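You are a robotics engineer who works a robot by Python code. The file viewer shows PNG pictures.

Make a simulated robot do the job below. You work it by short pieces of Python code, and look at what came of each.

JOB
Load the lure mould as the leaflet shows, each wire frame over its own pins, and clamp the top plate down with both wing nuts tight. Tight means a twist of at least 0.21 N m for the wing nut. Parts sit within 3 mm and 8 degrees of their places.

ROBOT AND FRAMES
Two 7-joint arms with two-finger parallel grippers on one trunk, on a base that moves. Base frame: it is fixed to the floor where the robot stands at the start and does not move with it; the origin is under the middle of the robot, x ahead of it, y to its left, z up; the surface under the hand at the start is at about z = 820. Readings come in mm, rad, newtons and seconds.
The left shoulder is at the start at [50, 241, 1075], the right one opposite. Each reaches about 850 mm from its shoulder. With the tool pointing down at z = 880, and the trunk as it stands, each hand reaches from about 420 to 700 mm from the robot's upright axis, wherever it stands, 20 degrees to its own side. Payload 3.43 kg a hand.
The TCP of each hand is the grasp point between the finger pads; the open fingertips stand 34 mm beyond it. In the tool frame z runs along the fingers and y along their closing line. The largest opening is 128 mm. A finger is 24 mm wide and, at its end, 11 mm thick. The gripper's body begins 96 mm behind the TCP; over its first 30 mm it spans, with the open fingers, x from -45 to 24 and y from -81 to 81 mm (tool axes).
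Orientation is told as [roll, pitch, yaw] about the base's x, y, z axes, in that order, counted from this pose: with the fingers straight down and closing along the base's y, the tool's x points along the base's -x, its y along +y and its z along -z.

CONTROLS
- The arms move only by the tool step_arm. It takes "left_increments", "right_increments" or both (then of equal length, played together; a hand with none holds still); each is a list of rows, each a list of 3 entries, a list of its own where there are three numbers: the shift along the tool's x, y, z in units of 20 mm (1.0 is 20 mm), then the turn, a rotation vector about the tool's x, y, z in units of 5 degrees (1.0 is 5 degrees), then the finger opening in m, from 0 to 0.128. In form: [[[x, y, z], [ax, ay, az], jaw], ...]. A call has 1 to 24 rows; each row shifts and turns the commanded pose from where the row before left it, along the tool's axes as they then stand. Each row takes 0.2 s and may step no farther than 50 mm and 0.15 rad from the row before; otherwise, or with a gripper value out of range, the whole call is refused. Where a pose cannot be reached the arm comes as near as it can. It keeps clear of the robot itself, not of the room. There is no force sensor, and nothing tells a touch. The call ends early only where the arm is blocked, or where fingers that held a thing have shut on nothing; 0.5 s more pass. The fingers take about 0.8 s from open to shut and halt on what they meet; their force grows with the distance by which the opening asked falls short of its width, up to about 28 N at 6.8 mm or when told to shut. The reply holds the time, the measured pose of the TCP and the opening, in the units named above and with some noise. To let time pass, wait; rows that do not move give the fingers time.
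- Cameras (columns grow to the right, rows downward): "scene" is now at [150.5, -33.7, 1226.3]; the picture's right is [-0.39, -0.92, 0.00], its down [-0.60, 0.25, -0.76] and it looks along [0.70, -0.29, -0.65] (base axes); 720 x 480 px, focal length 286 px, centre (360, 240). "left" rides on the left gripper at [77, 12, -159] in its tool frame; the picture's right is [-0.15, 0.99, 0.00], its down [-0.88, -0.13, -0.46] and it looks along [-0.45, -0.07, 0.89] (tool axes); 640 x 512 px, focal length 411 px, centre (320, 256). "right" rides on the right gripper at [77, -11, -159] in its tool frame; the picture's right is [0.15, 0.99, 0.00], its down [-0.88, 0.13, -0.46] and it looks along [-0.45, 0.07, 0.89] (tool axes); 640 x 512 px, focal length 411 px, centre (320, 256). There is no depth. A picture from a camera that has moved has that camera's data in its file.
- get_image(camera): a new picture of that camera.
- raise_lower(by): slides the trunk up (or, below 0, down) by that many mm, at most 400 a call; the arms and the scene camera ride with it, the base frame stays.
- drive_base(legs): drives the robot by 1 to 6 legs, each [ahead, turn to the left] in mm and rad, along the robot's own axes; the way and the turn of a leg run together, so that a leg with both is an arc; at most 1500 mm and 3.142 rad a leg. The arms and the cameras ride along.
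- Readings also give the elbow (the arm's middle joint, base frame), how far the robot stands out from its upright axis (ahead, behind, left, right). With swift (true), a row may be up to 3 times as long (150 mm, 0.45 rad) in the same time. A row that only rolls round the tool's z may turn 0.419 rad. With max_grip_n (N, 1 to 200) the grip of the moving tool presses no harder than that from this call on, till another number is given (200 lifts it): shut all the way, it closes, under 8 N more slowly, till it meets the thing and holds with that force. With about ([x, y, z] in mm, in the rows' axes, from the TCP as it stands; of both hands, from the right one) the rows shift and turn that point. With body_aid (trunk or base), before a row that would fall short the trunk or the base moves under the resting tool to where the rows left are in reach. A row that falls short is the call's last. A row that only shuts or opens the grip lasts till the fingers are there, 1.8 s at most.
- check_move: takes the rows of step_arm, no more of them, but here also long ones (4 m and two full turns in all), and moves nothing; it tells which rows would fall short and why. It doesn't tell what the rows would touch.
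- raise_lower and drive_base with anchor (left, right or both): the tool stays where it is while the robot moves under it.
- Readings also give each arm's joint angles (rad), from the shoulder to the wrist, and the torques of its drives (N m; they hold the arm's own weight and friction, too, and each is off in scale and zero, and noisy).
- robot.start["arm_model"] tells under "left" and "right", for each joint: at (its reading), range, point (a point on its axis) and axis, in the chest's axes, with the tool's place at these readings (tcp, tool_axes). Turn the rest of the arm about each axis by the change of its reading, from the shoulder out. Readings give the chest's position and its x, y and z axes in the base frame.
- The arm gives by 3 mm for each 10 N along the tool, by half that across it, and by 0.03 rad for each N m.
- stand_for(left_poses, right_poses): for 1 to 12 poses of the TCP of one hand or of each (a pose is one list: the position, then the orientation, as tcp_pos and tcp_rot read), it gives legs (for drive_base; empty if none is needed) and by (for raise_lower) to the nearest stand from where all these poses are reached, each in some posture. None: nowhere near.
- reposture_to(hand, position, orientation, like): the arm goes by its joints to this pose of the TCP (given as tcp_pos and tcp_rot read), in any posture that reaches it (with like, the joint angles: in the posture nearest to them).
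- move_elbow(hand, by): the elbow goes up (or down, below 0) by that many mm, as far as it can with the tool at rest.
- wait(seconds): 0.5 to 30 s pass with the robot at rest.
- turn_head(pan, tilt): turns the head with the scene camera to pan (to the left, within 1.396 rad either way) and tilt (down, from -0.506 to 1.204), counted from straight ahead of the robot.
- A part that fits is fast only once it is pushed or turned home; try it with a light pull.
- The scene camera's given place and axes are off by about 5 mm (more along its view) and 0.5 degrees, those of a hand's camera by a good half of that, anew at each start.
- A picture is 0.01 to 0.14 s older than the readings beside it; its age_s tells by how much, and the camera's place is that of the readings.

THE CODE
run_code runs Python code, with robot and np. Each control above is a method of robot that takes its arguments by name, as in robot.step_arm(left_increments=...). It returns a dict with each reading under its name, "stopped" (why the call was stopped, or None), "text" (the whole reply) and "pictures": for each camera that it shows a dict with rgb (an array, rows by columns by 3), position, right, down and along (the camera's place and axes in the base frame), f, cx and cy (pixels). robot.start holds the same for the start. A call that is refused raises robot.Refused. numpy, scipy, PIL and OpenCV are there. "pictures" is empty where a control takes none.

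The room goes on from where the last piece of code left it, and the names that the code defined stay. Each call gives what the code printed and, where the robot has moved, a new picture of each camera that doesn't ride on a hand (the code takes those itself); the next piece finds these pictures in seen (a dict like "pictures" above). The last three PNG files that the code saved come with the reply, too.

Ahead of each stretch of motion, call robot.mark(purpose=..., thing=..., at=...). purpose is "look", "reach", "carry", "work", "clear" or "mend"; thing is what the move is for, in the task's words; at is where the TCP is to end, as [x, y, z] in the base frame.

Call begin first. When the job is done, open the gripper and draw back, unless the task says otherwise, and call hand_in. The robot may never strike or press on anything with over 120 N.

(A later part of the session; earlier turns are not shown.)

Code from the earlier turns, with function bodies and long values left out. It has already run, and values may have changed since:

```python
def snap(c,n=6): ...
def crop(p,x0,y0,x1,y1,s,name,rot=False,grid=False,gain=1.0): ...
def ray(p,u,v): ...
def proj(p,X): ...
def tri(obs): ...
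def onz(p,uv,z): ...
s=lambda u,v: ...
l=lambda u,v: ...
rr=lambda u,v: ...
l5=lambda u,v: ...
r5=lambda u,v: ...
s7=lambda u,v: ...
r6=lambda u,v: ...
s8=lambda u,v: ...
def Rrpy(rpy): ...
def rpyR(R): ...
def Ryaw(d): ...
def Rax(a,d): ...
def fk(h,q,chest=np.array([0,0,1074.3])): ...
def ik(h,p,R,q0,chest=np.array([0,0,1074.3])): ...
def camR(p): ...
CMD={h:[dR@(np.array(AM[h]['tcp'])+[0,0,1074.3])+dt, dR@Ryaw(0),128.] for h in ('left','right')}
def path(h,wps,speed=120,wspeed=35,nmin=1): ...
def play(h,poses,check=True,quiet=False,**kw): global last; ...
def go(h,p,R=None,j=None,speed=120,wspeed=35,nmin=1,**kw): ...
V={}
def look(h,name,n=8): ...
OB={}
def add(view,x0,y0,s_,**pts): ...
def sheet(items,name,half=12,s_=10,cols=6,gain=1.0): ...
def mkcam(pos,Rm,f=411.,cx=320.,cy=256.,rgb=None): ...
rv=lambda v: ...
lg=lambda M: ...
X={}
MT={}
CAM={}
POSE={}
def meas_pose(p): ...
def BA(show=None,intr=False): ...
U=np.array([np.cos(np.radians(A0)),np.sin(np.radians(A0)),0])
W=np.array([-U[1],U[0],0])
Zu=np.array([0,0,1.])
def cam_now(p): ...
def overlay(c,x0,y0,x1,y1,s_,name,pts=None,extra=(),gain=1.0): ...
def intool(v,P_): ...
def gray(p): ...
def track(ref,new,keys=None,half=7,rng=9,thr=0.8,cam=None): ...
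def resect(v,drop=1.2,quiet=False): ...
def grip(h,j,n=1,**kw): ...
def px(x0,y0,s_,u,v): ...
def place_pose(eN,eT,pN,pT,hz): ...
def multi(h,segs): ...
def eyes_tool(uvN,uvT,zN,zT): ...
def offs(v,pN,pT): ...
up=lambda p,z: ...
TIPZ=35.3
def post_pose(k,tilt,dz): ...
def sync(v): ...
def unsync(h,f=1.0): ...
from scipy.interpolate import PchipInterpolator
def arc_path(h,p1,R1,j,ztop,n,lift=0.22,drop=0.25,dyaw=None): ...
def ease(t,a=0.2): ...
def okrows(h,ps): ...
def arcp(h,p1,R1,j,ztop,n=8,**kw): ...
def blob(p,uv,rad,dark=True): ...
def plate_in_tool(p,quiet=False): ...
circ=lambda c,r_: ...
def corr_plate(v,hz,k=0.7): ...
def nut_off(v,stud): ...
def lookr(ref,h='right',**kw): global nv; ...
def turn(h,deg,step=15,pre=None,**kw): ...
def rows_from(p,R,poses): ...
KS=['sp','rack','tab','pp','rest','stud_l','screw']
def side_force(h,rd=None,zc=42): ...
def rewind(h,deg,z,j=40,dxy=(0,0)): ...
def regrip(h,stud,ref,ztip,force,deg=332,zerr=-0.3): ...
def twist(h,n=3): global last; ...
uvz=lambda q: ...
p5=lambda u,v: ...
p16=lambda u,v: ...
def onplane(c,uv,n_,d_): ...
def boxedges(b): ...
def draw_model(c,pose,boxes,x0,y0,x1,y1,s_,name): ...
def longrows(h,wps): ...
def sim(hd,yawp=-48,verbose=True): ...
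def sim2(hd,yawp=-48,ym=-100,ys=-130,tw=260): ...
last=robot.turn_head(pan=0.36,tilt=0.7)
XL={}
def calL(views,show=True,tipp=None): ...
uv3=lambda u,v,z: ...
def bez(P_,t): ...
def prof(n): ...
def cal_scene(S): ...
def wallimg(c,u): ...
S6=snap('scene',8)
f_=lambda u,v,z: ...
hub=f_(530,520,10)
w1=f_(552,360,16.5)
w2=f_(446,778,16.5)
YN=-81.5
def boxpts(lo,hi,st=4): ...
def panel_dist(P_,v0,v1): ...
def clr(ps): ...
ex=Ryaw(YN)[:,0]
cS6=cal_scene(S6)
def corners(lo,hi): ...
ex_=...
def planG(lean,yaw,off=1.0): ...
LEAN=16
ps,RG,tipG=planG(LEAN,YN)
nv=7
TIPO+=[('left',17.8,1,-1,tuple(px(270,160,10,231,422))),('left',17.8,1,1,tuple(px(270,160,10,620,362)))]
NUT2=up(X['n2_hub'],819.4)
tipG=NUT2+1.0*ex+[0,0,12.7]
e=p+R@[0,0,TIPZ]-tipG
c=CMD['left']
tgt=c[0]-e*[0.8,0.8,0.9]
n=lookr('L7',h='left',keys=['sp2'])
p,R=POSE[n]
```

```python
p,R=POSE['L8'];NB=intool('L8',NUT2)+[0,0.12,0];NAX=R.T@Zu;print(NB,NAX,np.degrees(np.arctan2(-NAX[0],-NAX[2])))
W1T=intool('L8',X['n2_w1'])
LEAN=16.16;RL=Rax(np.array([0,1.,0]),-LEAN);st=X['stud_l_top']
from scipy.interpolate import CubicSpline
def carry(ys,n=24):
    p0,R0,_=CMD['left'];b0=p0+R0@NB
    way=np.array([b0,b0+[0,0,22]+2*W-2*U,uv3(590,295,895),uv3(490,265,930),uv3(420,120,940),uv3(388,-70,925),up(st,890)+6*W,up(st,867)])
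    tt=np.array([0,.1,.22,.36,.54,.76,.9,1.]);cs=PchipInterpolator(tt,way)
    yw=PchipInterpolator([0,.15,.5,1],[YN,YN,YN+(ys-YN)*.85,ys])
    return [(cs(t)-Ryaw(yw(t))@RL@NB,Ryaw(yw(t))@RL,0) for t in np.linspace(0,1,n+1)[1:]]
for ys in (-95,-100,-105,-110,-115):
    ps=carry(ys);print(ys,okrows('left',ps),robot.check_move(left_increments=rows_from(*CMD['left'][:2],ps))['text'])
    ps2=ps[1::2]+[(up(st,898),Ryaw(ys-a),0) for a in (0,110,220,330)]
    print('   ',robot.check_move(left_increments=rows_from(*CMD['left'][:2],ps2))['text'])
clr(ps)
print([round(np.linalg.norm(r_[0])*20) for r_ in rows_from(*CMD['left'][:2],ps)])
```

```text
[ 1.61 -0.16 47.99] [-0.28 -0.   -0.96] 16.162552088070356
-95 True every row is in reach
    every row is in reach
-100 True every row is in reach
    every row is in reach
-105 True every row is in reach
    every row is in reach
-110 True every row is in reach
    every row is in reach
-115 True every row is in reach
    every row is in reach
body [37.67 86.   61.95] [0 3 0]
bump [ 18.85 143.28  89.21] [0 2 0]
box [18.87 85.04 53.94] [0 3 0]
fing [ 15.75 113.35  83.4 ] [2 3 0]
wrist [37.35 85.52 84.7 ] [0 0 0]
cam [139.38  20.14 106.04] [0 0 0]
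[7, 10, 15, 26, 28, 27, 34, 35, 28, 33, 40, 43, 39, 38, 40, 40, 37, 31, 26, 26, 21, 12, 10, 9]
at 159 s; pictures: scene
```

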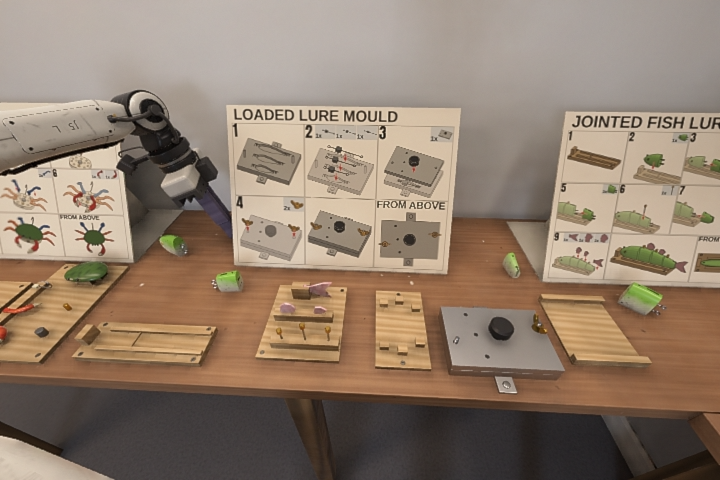

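```python
YS=-100;ps=carry(YS)
robot.mark(purpose='carry',thing='second wing nut',at=(ps[-1][0]-[0,0,15.5]).tolist())
play('left',ps)
print(last['left_elbow'])
KS2=[k for k in KS if k!='stud_l']
n=lookr(['R7','R25','R41','R44','R51','L3'],h='left',keys=KS2)
p,R=POSE[n];print('nut base - stud top',p+R@NB-st,'axis',R@NAX)
overlay(CAM[n],0,0,640,512,2,'a.png',pts=[k for (w,k) in OB if w==n])
overlay(CAM[n],270,160,370,260,10,'b.png',pts=['stud_l_top'],extra=[p+R@W1T,up(st,847.4)],gain=1.1)
S7=snap('scene',8);overlay(cal_scene(S7),415,285,495,365,12,'s.png',pts=['stud_l_top','pp_g1','pp_g2','pp_g3'],extra=[p+R@NB],gain=1.4)
```

```text
t 164.6 cmd [ 358.76 -188.23  913.54] err [ 0.74 -0.27  0.16] [-0.23 -0.02  0.21] open 2.1 stop None 
  q [2.353, 0.215, -2.246, 1.885, -0.822, 0.735, 3.023] tq [11.8, 2.15, 3.86, -3.51, -0.05, -0.44, -0.03] chest [0.1, -0.4, 1079.6]
[377.4, 140.4, 1285.7]
dropped [('pp_nr', np.float64(1.5))]
L9 9 rms 0.50 pose [ 359.49 -188.54  914.01] [  0.   -16.43 -99.8 ] vs meas [-0.03 -0.41  0.38] vs cmd [ 0.73 -0.31  0.47] [-0.26  0.05  0.2 ]
nut base - stud top [ 0.74 -0.53  6.63] axis [-0.  0.  1.]
at 165 s; pictures: scene, a.png, b.png, s.png
```

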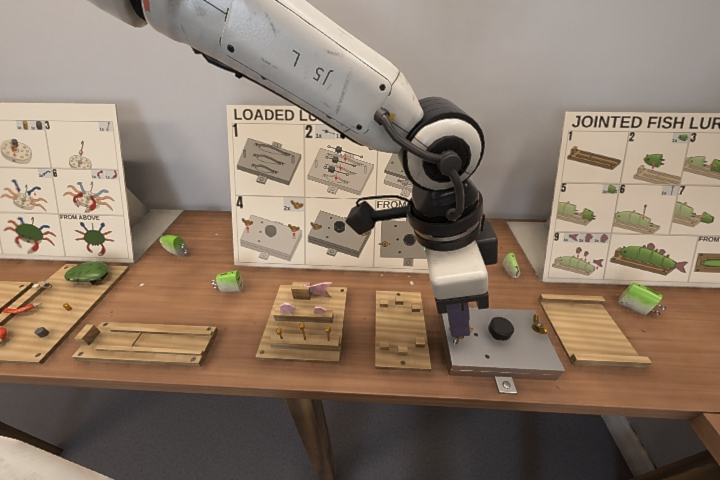

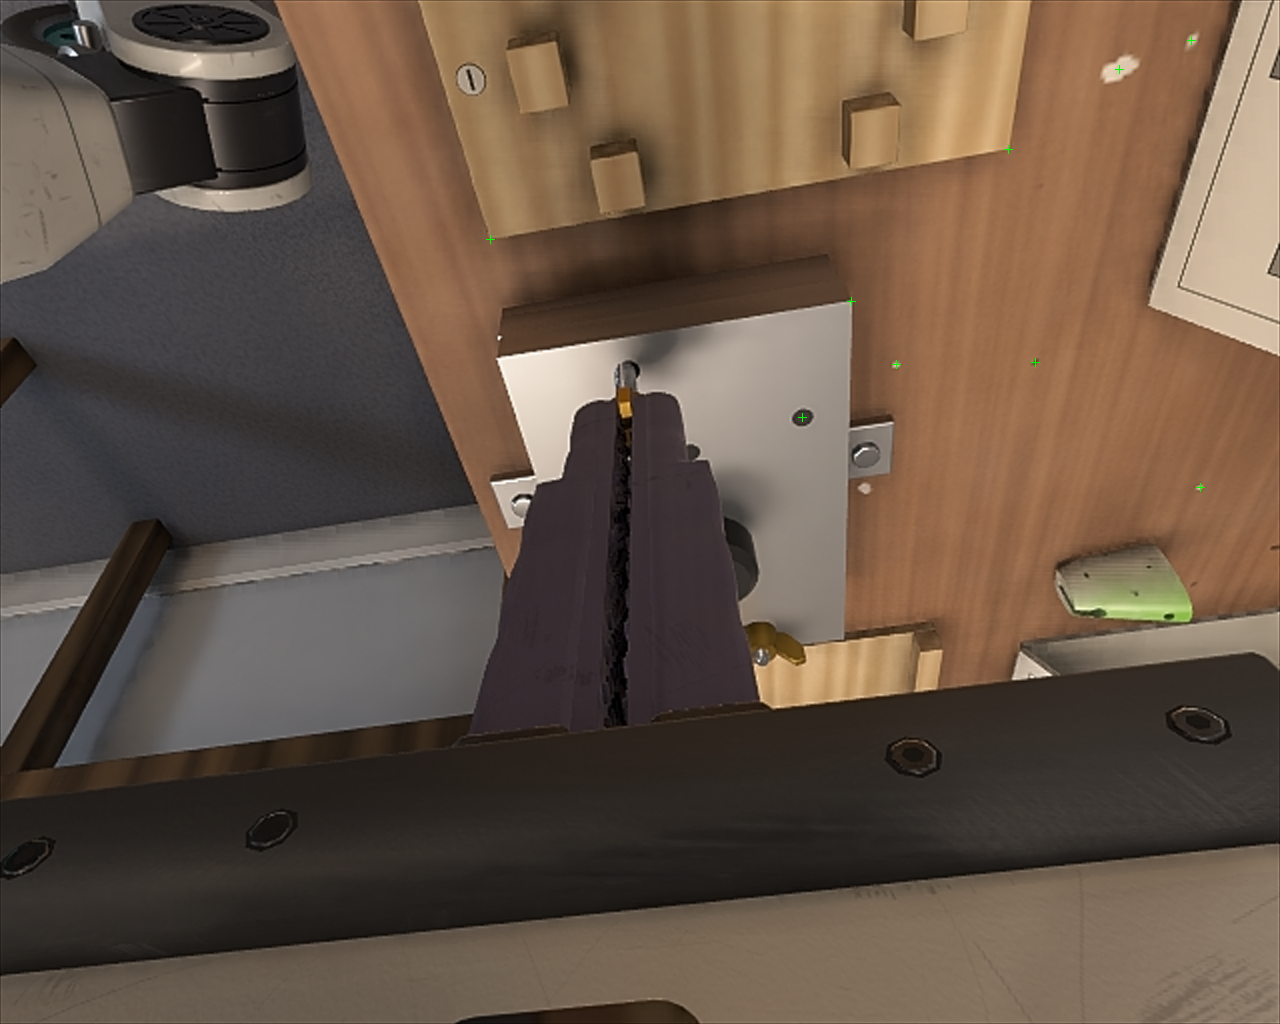

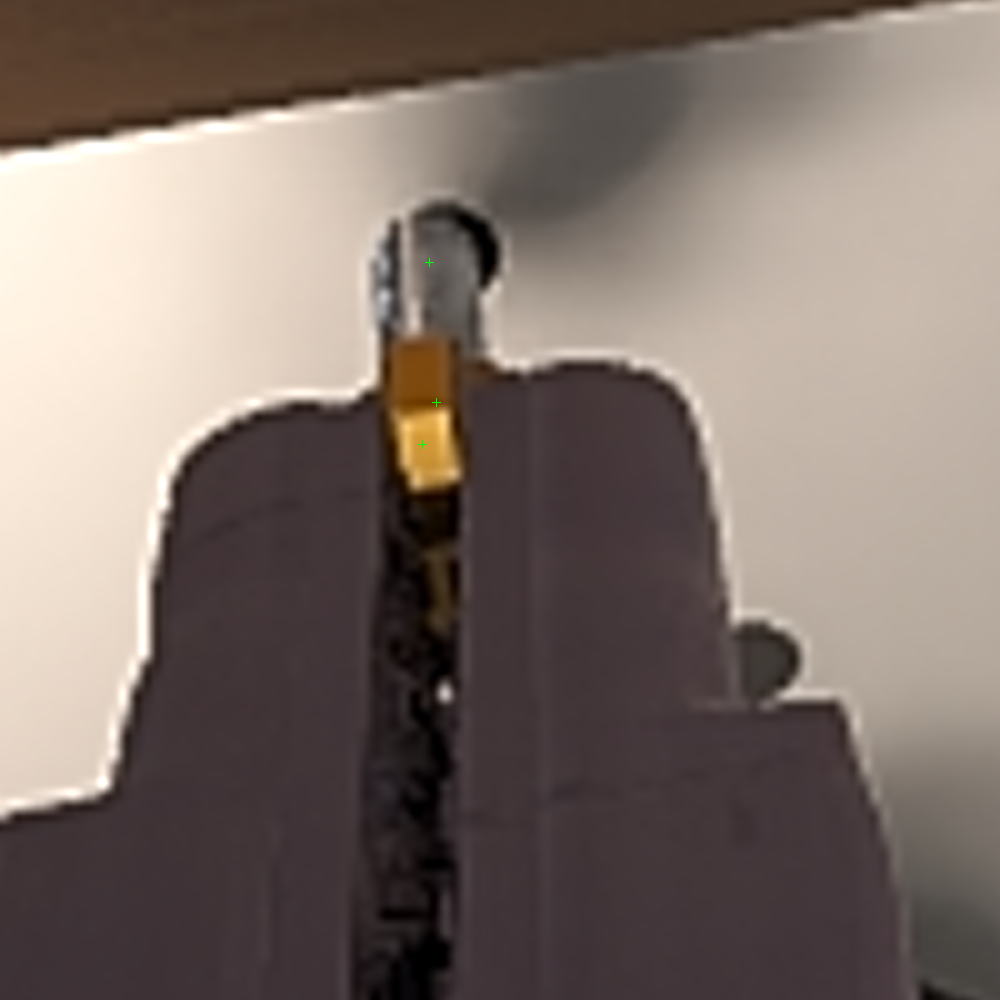

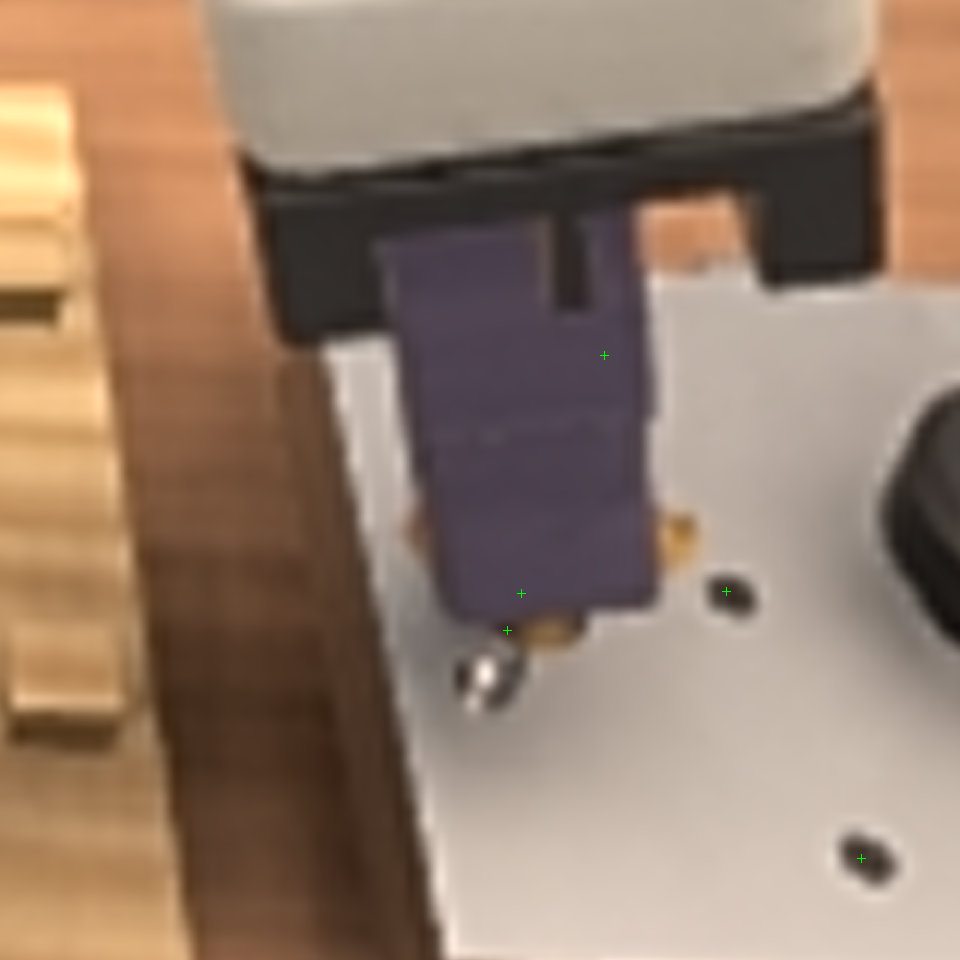

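```python
c=CAM['L9']
for k,rad in (('pp_g1',7),('pp_g2',7),('pp_g3',7)): print(k,proj(c,X[k]))
for k in X:
    if k.startswith('sp') and ('L9',k) not in OB and np.linalg.norm(proj(c,X[k])-[432.5,244.5])<3: print(k);OB[('L9',k)]=blob(V['L9'],proj(c,X[k]),6)[0]
for (w,k),uv in OB.items():
    if w=='L9': print(k,proj(c,X[k])-uv)
overlay(c,215,20,295,190,6,'a.png',pts=['pp_nl','rack_nr','screw_near'])
overlay(c,385,130,465,260,8,'b.png',pts=[k for k in X if k.startswith(('sp','pp','tab'))])
LV=['L2','L3','L4','L6','L7','L8','L9']
import io,contextlib
with contextlib.redirect_stdout(io.StringIO()) as f: calL(LV)
print('\n'.join(l for l in f.getvalue().split('\n') if l.startswith(('cost','L'))))
NUT2=up(X['n2_hub'],819.4);NB=intool('L8',NUT2);print(NB,X['n2_hub'])
p,R=POSE['L9'];print(p+R@NB-st,X['stud_l_base'],X['pp_hole_near'])
```

```text
pp_g1 [401.45 208.83]
pp_g2 [344.97 227.1 ]
pp_g3 [293.66 242.52]
sp1
sp2 [-0.53  0.11]
sp4 [-0.19  0.01]
sp5 [-0.44  0.17]
rack_nr [-0.43  0.24]
rack_fr [ 0.12 -0.22]
sp8 [ 0.21 -0.19]
sp11 [0.33 0.38]
pp_g1 [ 0.15 -0.08]
pp_nl [ 0.95 -0.39]
sp1 [0.08 0.07]
cost 80.60845850002916 153 mount [ 0.74  1.9   0.19 -0.56 -0.06  0.71  0.27  0.8  -0.15] sd [0.26 0.24 0.29 0.22 0.23 0.16 0.07 0.07 0.22]
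L2 13 d [-0.4   0.31  0.12  0.09  0.26  0.14] rms 0.21 pp_nr [-0.67  0.19] vs cmd [-0.03  0.28  0.43] [0.02 0.07 0.11]
L3 19 d [ 0.06 -0.64 -0.04 -0.35 -0.11  0.2 ] rms 0.20 pp_nr [-0.53  0.53] vs cmd [-0.75  0.6   0.42] [-0.04 -0.07  0.08]
L4 7 d [ 0.1   0.41  0.3   0.2  -0.06  0.02] rms 0.15 leafc [0.05 0.35] vs cmd [-0.85  1.22  0.41] [0.26 0.05 0.4 ]
L6 10 d [-0.27 -0.3  -0.48 -0.09  0.02 -0.03] rms 0.08 leafc [-0.03 -0.23] vs cmd [-2.04  1.26  0.69] [ 0.06 -0.34 -0.04]
L7 5 d [ 0.31  0.53 -0.06  0.05 -0.02  0.01] rms 0.09 sp20 [ 0.15 -0.18] vs cmd [-0.71  0.96  0.2 ] [-0.17  0.08 -0.09]
L8 2 d [-0.14 -0.69  0.09 -0.05 -0.    0.  ] rms 0.11 sp20 [-0.13  0.15] vs cmd [-0.66  2.    0.09] [-0.18  0.07 -0.01]
L9 10 d [-0.01 -0.36  0.37 -0.05  0.15  0.  ] rms 0.34 pp_nl [ 0.92 -0.38] vs cmd [ 0.76 -0.26  0.45] [-0.28  0.04  0.2 ]
[ 1.51 -0.3  48.14] [672.   182.48 829.04]
[ 0.6  -0.61  6.51] [ 356.56 -200.01  837.62] [ 357.26 -199.53  848.37]
at 165 s; pictures: a.png, b.png
```

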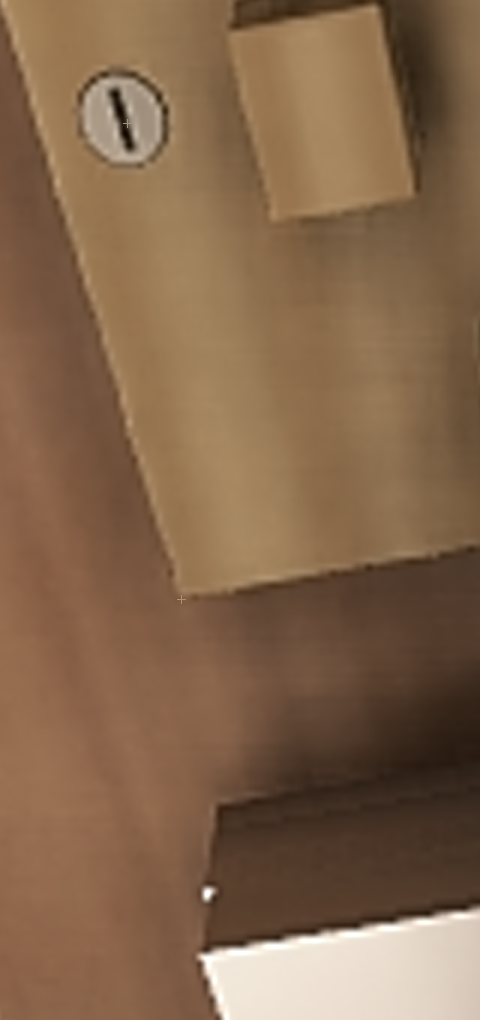

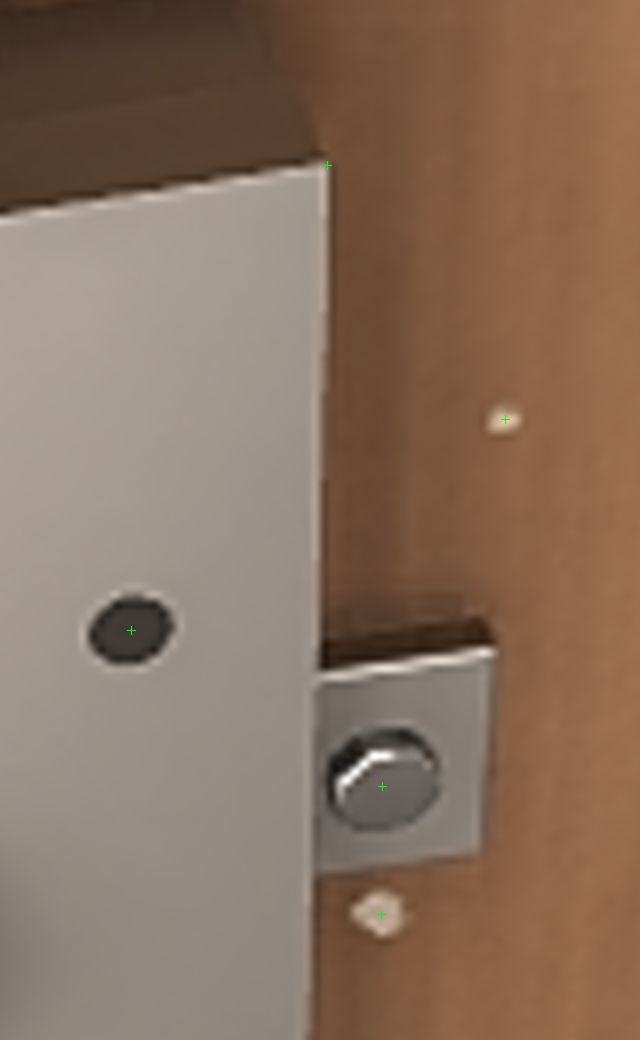

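```python
NB=np.array([1.45,-0.12,48.1])
def nutgo(d,dyaw=0,n=2,**kw):
    p,R,j=CMD['left'];b=p+R@NB;ps=[]
    for i in range(1,n+1):
        R_=Rax(Zu,dyaw*i/n)@R;ps.append((b+np.array(d)*i/n-R_@NB,R_,j))
    return play('left',ps,**kw)
def nutlook(ref='L9'):
    n=lookr(ref,h='left',keys=KS2);p,R=POSE[n];e=p+R@NB-st;print('nut base - stud top',e,'axis',np.degrees(R@NAX)[:2])
    overlay(CAM[n],270,160,370,260,10,'b.png',pts=['stud_l_top'],extra=[p+R@W1T,up(st,847.4)],gain=1.1);return e
OB.pop(('L9','pp_nl'))
p,R=POSE['L9'];e=p+R@NB-st
nutgo([-e[0],-e[1],-4.7],dyaw=-4,n=3)
e=nutlook()
```

```text
t 165.5 cmd [ 358.81 -187.73  908.84] err [ 0.29 -1.67  0.56] [-0.19 -0.07  0.15] open 2.1 stop None 
  q [2.325, 0.23, -2.232, 1.878, -0.833, 0.752, 2.948] tq [11.91, 2.79, 4.69, -3.5, -0.04, -0.24, -0.09] chest [0.2, -0.5, 1079.5]
L10 8 rms 0.29 pose [ 359.16 -187.91  910.18] [   0.1   -16.42 -103.8 ] vs meas [-0.75  0.74  0.91] vs cmd [ 0.35 -0.18  1.33] [-0.27 -0.03  0.23]
nut base - stud top [-0.34  0.08  2.74] axis [-0.12  0.29]
at 165 s; pictures: scene, b.png
```

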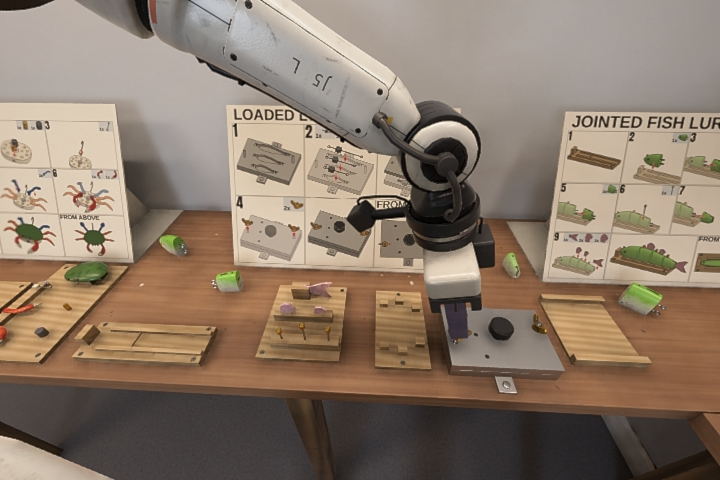

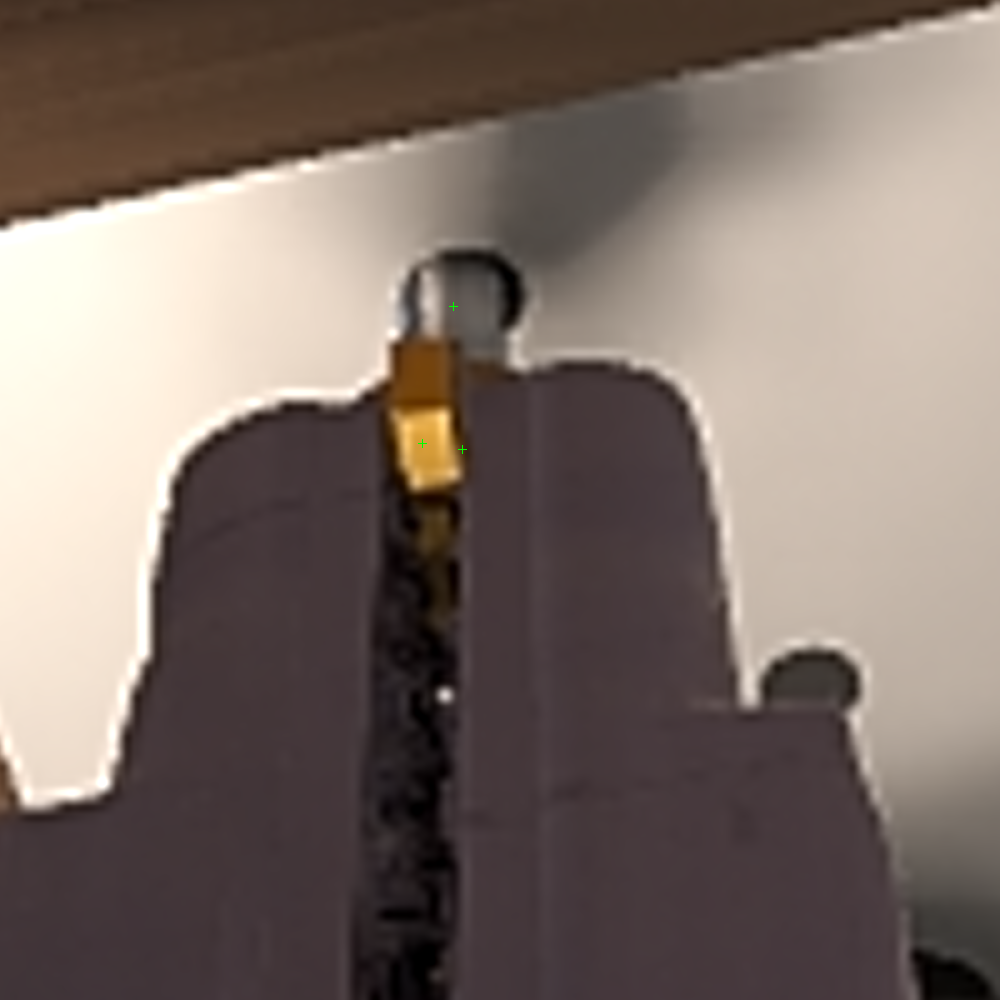

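```python
nutgo([0.6,-0.1,-6.0],n=3)
e=nutlook()
```

```text
t 166.3 cmd [ 359.41 -187.83  902.84] err [-0.01  0.03  1.16] [-0.48  0.18  0.16] open 2.1 stop None 
  q [2.318, 0.227, -2.243, 1.885, -0.843, 0.731, 2.951] tq [11.74, 2.38, 3.73, -2.46, -0.11, 0.03, -0.05] chest [0.1, -0.5, 1079.6]
L11 8 rms 0.31 pose [ 359.42 -187.25  904.29] [   0.06  -16.63 -103.82] vs meas [-0.15  0.21  0.64] vs cmd [0.01 0.58 1.45] [-0.47  0.06  0.2 ]
nut base - stud top [-0.16  0.58 -3.1 ] axis [-0.03  0.49]
at 166 s; pictures: scene, b.png
```

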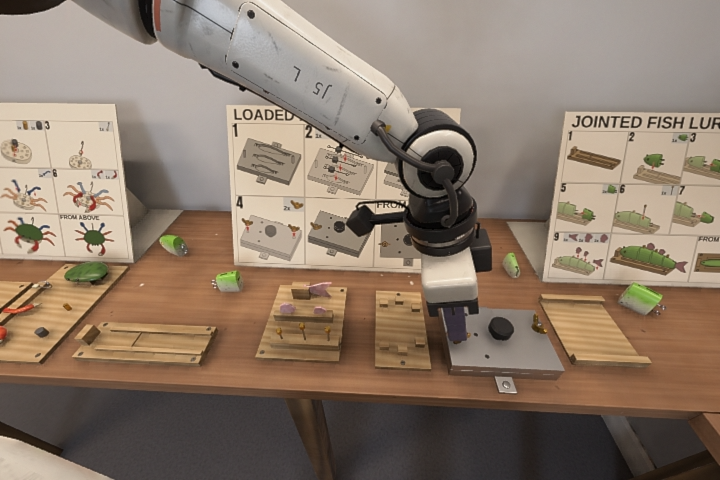

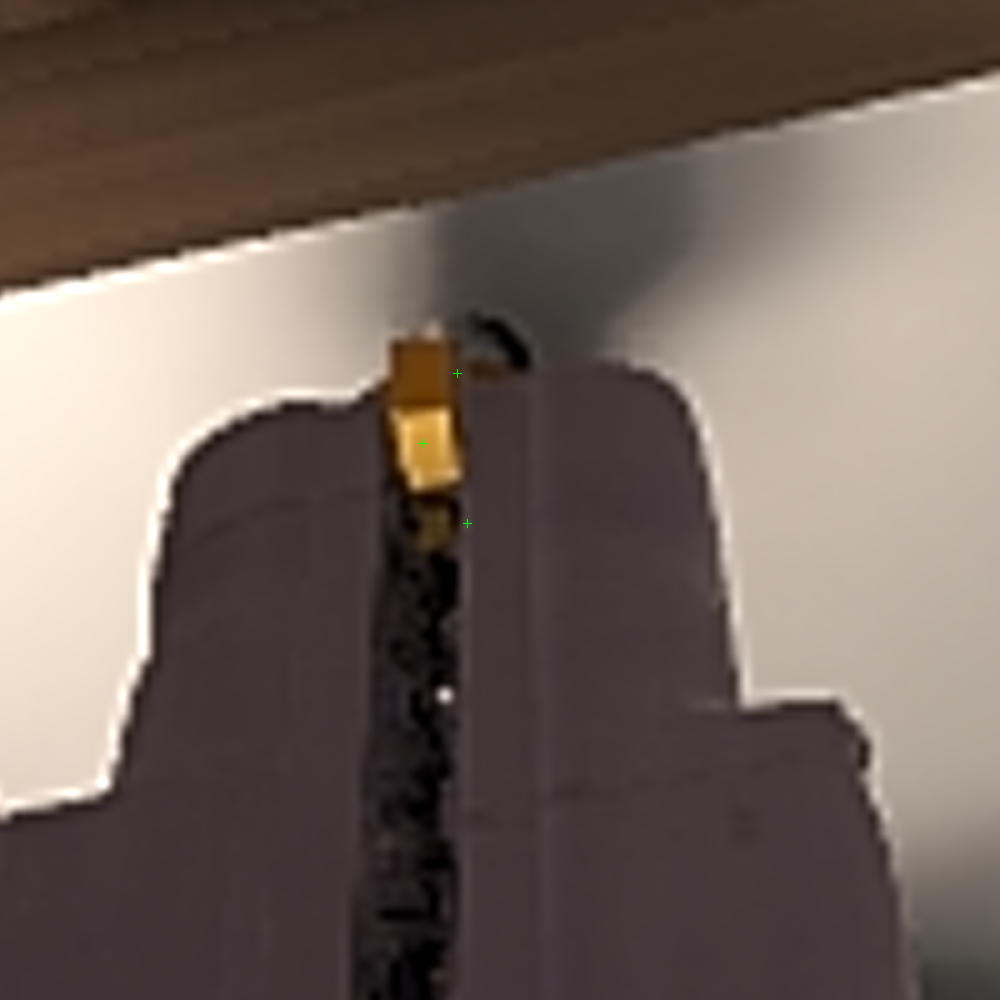

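```python
nutgo([0.4,-0.7,-7.3],n=3)
e=nutlook()
```

```text
t 167.2 cmd [ 359.81 -188.53  895.54] err [-0.51 -1.07  2.16] [-0.24  0.23  0.13] open 2.1 stop None 
  q [2.306, 0.218, -2.251, 1.881, -0.848, 0.721, 2.953] tq [10.47, 2.23, 2.48, -3.6, -0.46, 0.1, -0.02] chest [-0.2, -0.2, 1079.7]
L12 7 rms 0.31 pose [ 359.54 -188.12  898.24] [  -0.09  -16.46 -103.78] vs meas [0.41 1.31 0.47] vs cmd [-0.27  0.41  2.7 ] [-0.27  0.16  0.19]
nut base - stud top [-0.12 -0.13 -9.19] axis [0.07 0.29]
at 167 s; pictures: scene, b.png
```

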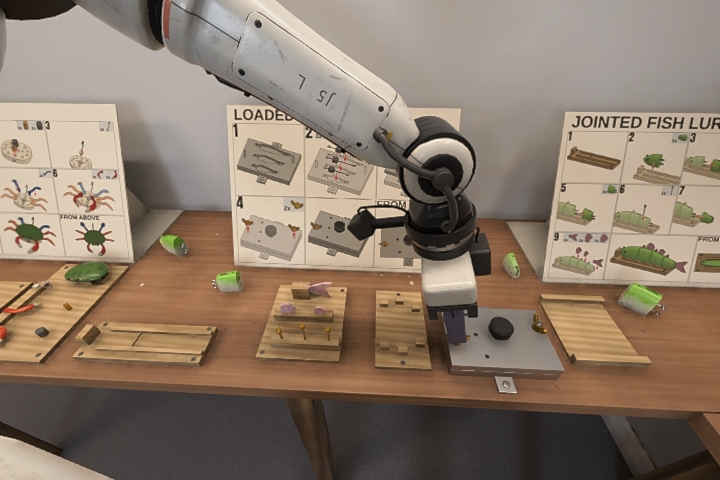

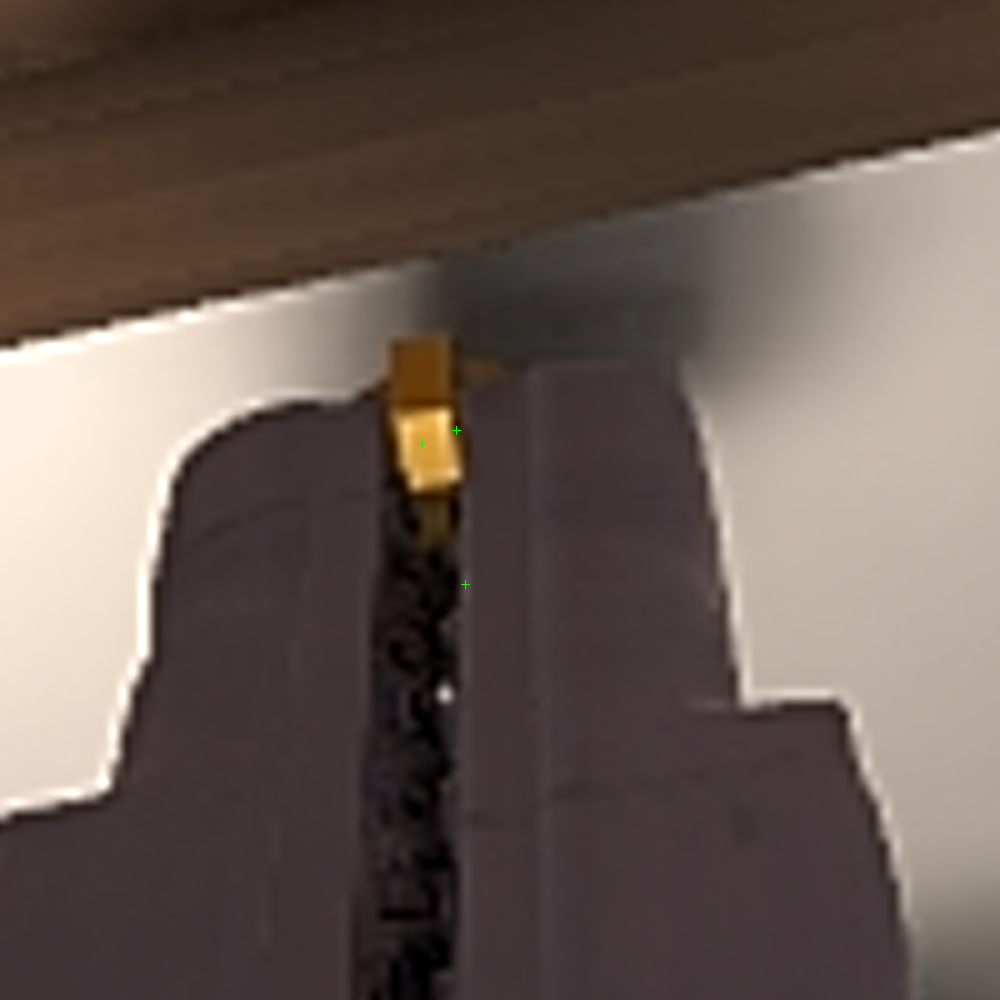

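```python
p,R,j=CMD['left'];b=p+R@NB+[0.2,0,-0.8];ps=[]
for t in prof(14):
    R_=Rax(Zu,-90*t)@R;ps.append((b-[0,0,.25*t]-R_@NB,R_,j))
robot.mark(purpose='work',thing='second wing nut',at=ps[-1][0].tolist())
play('left',ps);TOT2=90
e=nutlook(['R7','R25','R41','R44','R51','L3','L9'])
crop(V['L%d'%(nv-1)],0,0,640,512,2,'a.png')
```

```text
t 170.3 cmd [ 368.6  -203.16  894.49] err [-1.4   0.76  4.41] [0.17 0.25 0.3 ] open 2.1 stop None 
  q [1.906, 0.11, -1.904, 1.346, -0.892, 1.443, 1.316] tq [12.88, 1.68, 3.83, -2.81, -0.97, -0.64, -0.06] chest [-0.3, -0.1, 1079.6]
dropped [('pp_g2', np.float64(1.4)), ('pp_nl', np.float64(1.7))]
L13 6 rms 0.39 pose [ 368.16 -202.68  897.48] [ -0.1  -16.42 166.54] vs meas [ 0.5  -0.9  -0.34] vs cmd [-0.44  0.47  2.99] [0.16 0.23 0.51]
nut base - stud top [-0.22  0.19 -9.96] axis [ 0.25 -0.07]
at 170 s; pictures: scene, b.png, a.png
```

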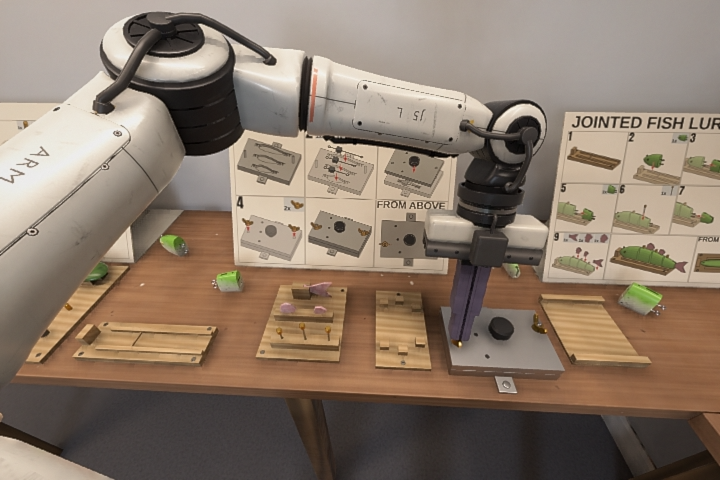

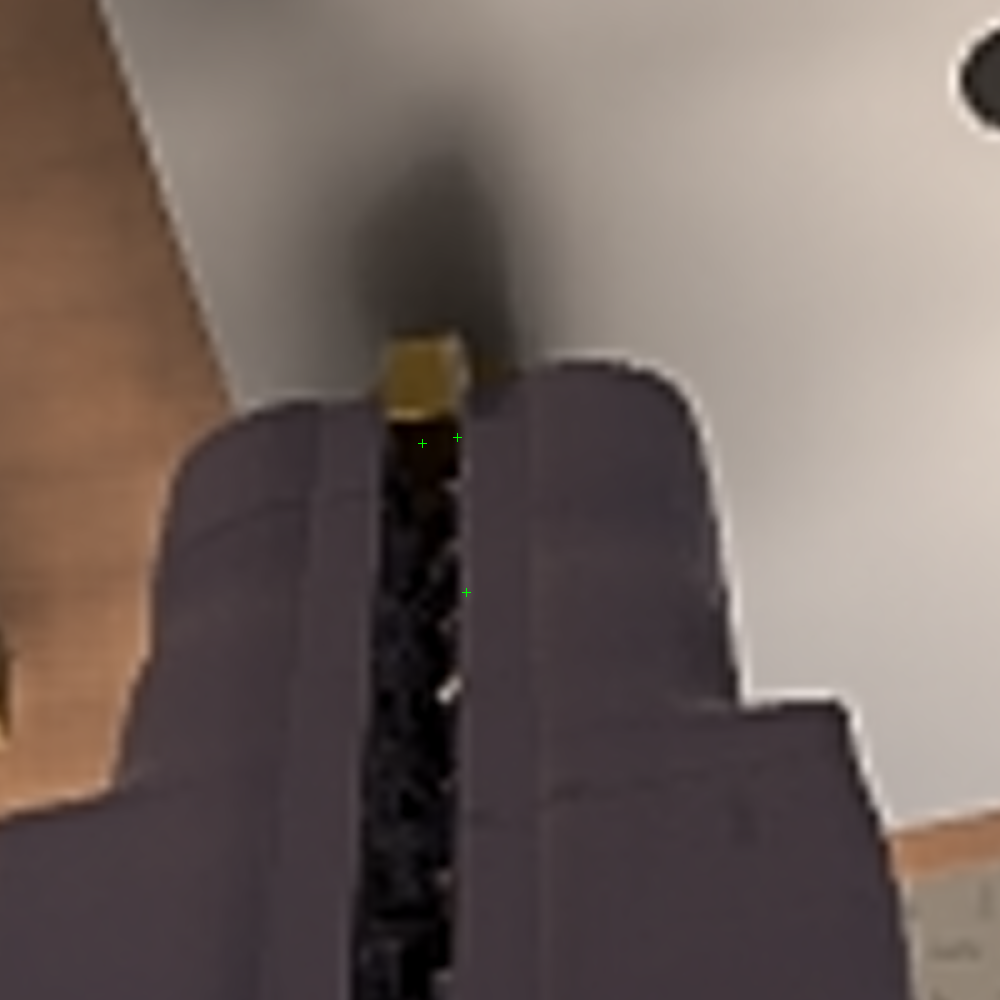

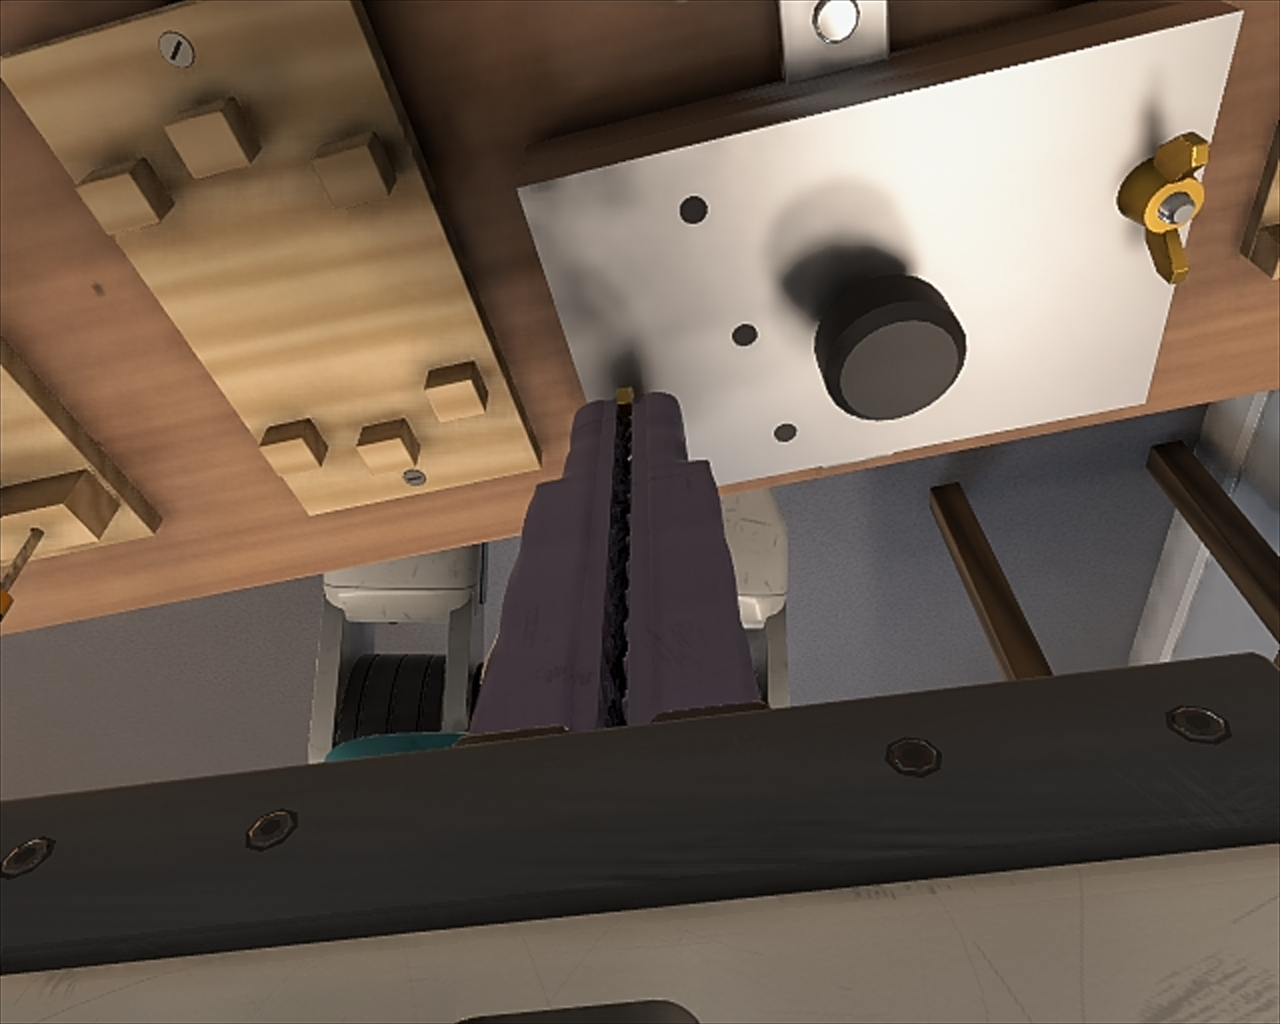

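```python
p,R,j=CMD['left'];b=p+R@NB;ps=[]
for t in prof(10):
    R_=Rax(Zu,-62*t)@R;ps.append((b+[0,0,0.8*t]-R_@NB,R_,j))
robot.mark(purpose='work',thing='second wing nut',at=ps[-1][0].tolist())
play('left',ps);TOT2+=62
REFS=['R7','R25','R41','R44','R51','L3','L9','L13']
e=nutlook(REFS)
p,R,j=CMD['left'];t0=p+R@[0,0,TIPZ];t1=up(st,863.0)+[0.3,-0.3,-0.4]
def upright(yend):
    ps=[]
    for t in prof(22):
        R_=Ryaw(-256+(yend+256)*t)@Rax(np.array([0,1.,0]),-LEAN*(1-min(1,1.5*t)));ps.append((t0+(t1-t0)*min(1,2*t)-R_@[0,0,TIPZ],R_,40))
    return ps
ps=upright(-104)
print(okrows('left',ps),robot.check_move(left_increments=rows_from(p,R,ps))['text'])
```

```text
t 172.6 cmd [ 359.78 -211.81  895.29] err [-0.18  0.21  1.91] [0.48 0.18 0.24] open 2.1 stop None 
  q [1.866, -0.093, -1.84, 1.216, -1.084, 1.679, 0.372] tq [12.49, 2.48, 3.19, -2.05, -0.59, -0.63, -0.01] chest [-1.5, -0.2, 1080.0]
dropped [('pp_g2', np.float64(1.5))]
L14 9 rms 0.47 pose [ 359.8  -211.58  897.09] [  0.01 -16.6  104.34] vs meas [ 0.55 -0.32  0.05] vs cmd [0.02 0.23 1.8 ] [0.43 0.11 0.34]
nut base - stud top [  0.3    0.25 -10.31] axis [ 0.2 -0.4]
True every row is in reach
at 173 s; pictures: scene, b.png
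```

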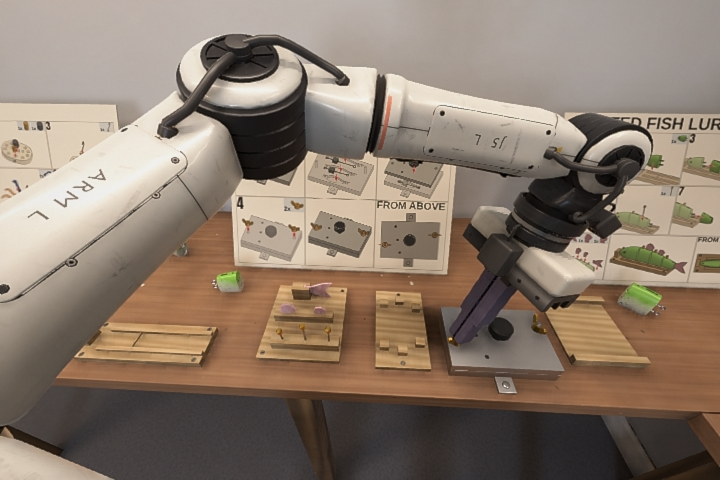

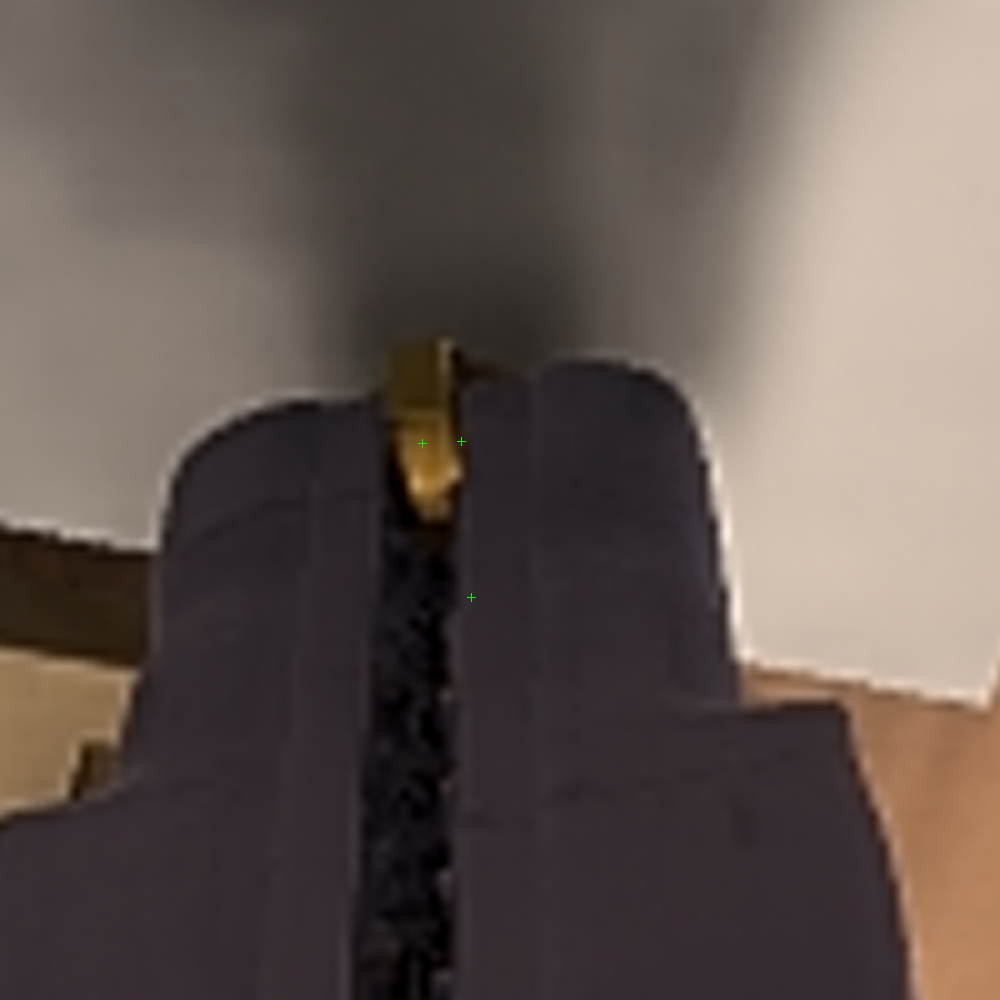

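```python
t1=up(st,862.8)+[0.3,-0.2,-0.5];ps=upright(-104)
robot.mark(purpose='work',thing='second wing nut',at=ps[-1][0].tolist())
grip('left',40,quiet=True)
play('left',ps)
n=lookr(REFS,h='left',keys=KS2);p,R=POSE[n];e=p+R@[0,0,TIPZ]-up(st,862.8);print('tip err',e)
overlay(CAM[n],260,160,380,270,8,'b.png',pts=['stud_l_top'],gain=1.2)
```

```text
t 178.0 cmd [ 356.85 -200.03  897.6 ] err [-0.85 -0.07  0.1 ] [0.01 0.06 0.18] open 40.2 stop None 
  q [2.251, 0.003, -2.18, 1.628, -0.813, 1.07, 2.988] tq [13.45, 3.4, 3.66, -3.68, 0.11, -0.11, 0.06] chest [-0.3, -0.1, 1078.4]
dropped [('pp_nr', np.float64(1.5)), ('pp_nl', np.float64(1.5)), ('sp13', np.float64(8.5))]
L15 10 rms 0.39 pose [ 356.83 -200.4   898.1 ] [   0.05   -0.05 -103.97] vs meas [ 0.39 -0.5   0.67] vs cmd [-0.02 -0.37  0.5 ] [-0.06 -0.04  0.03]
tip err [ 0.3  -0.61  0.  ]
at 178 s; pictures: scene, b.png
```

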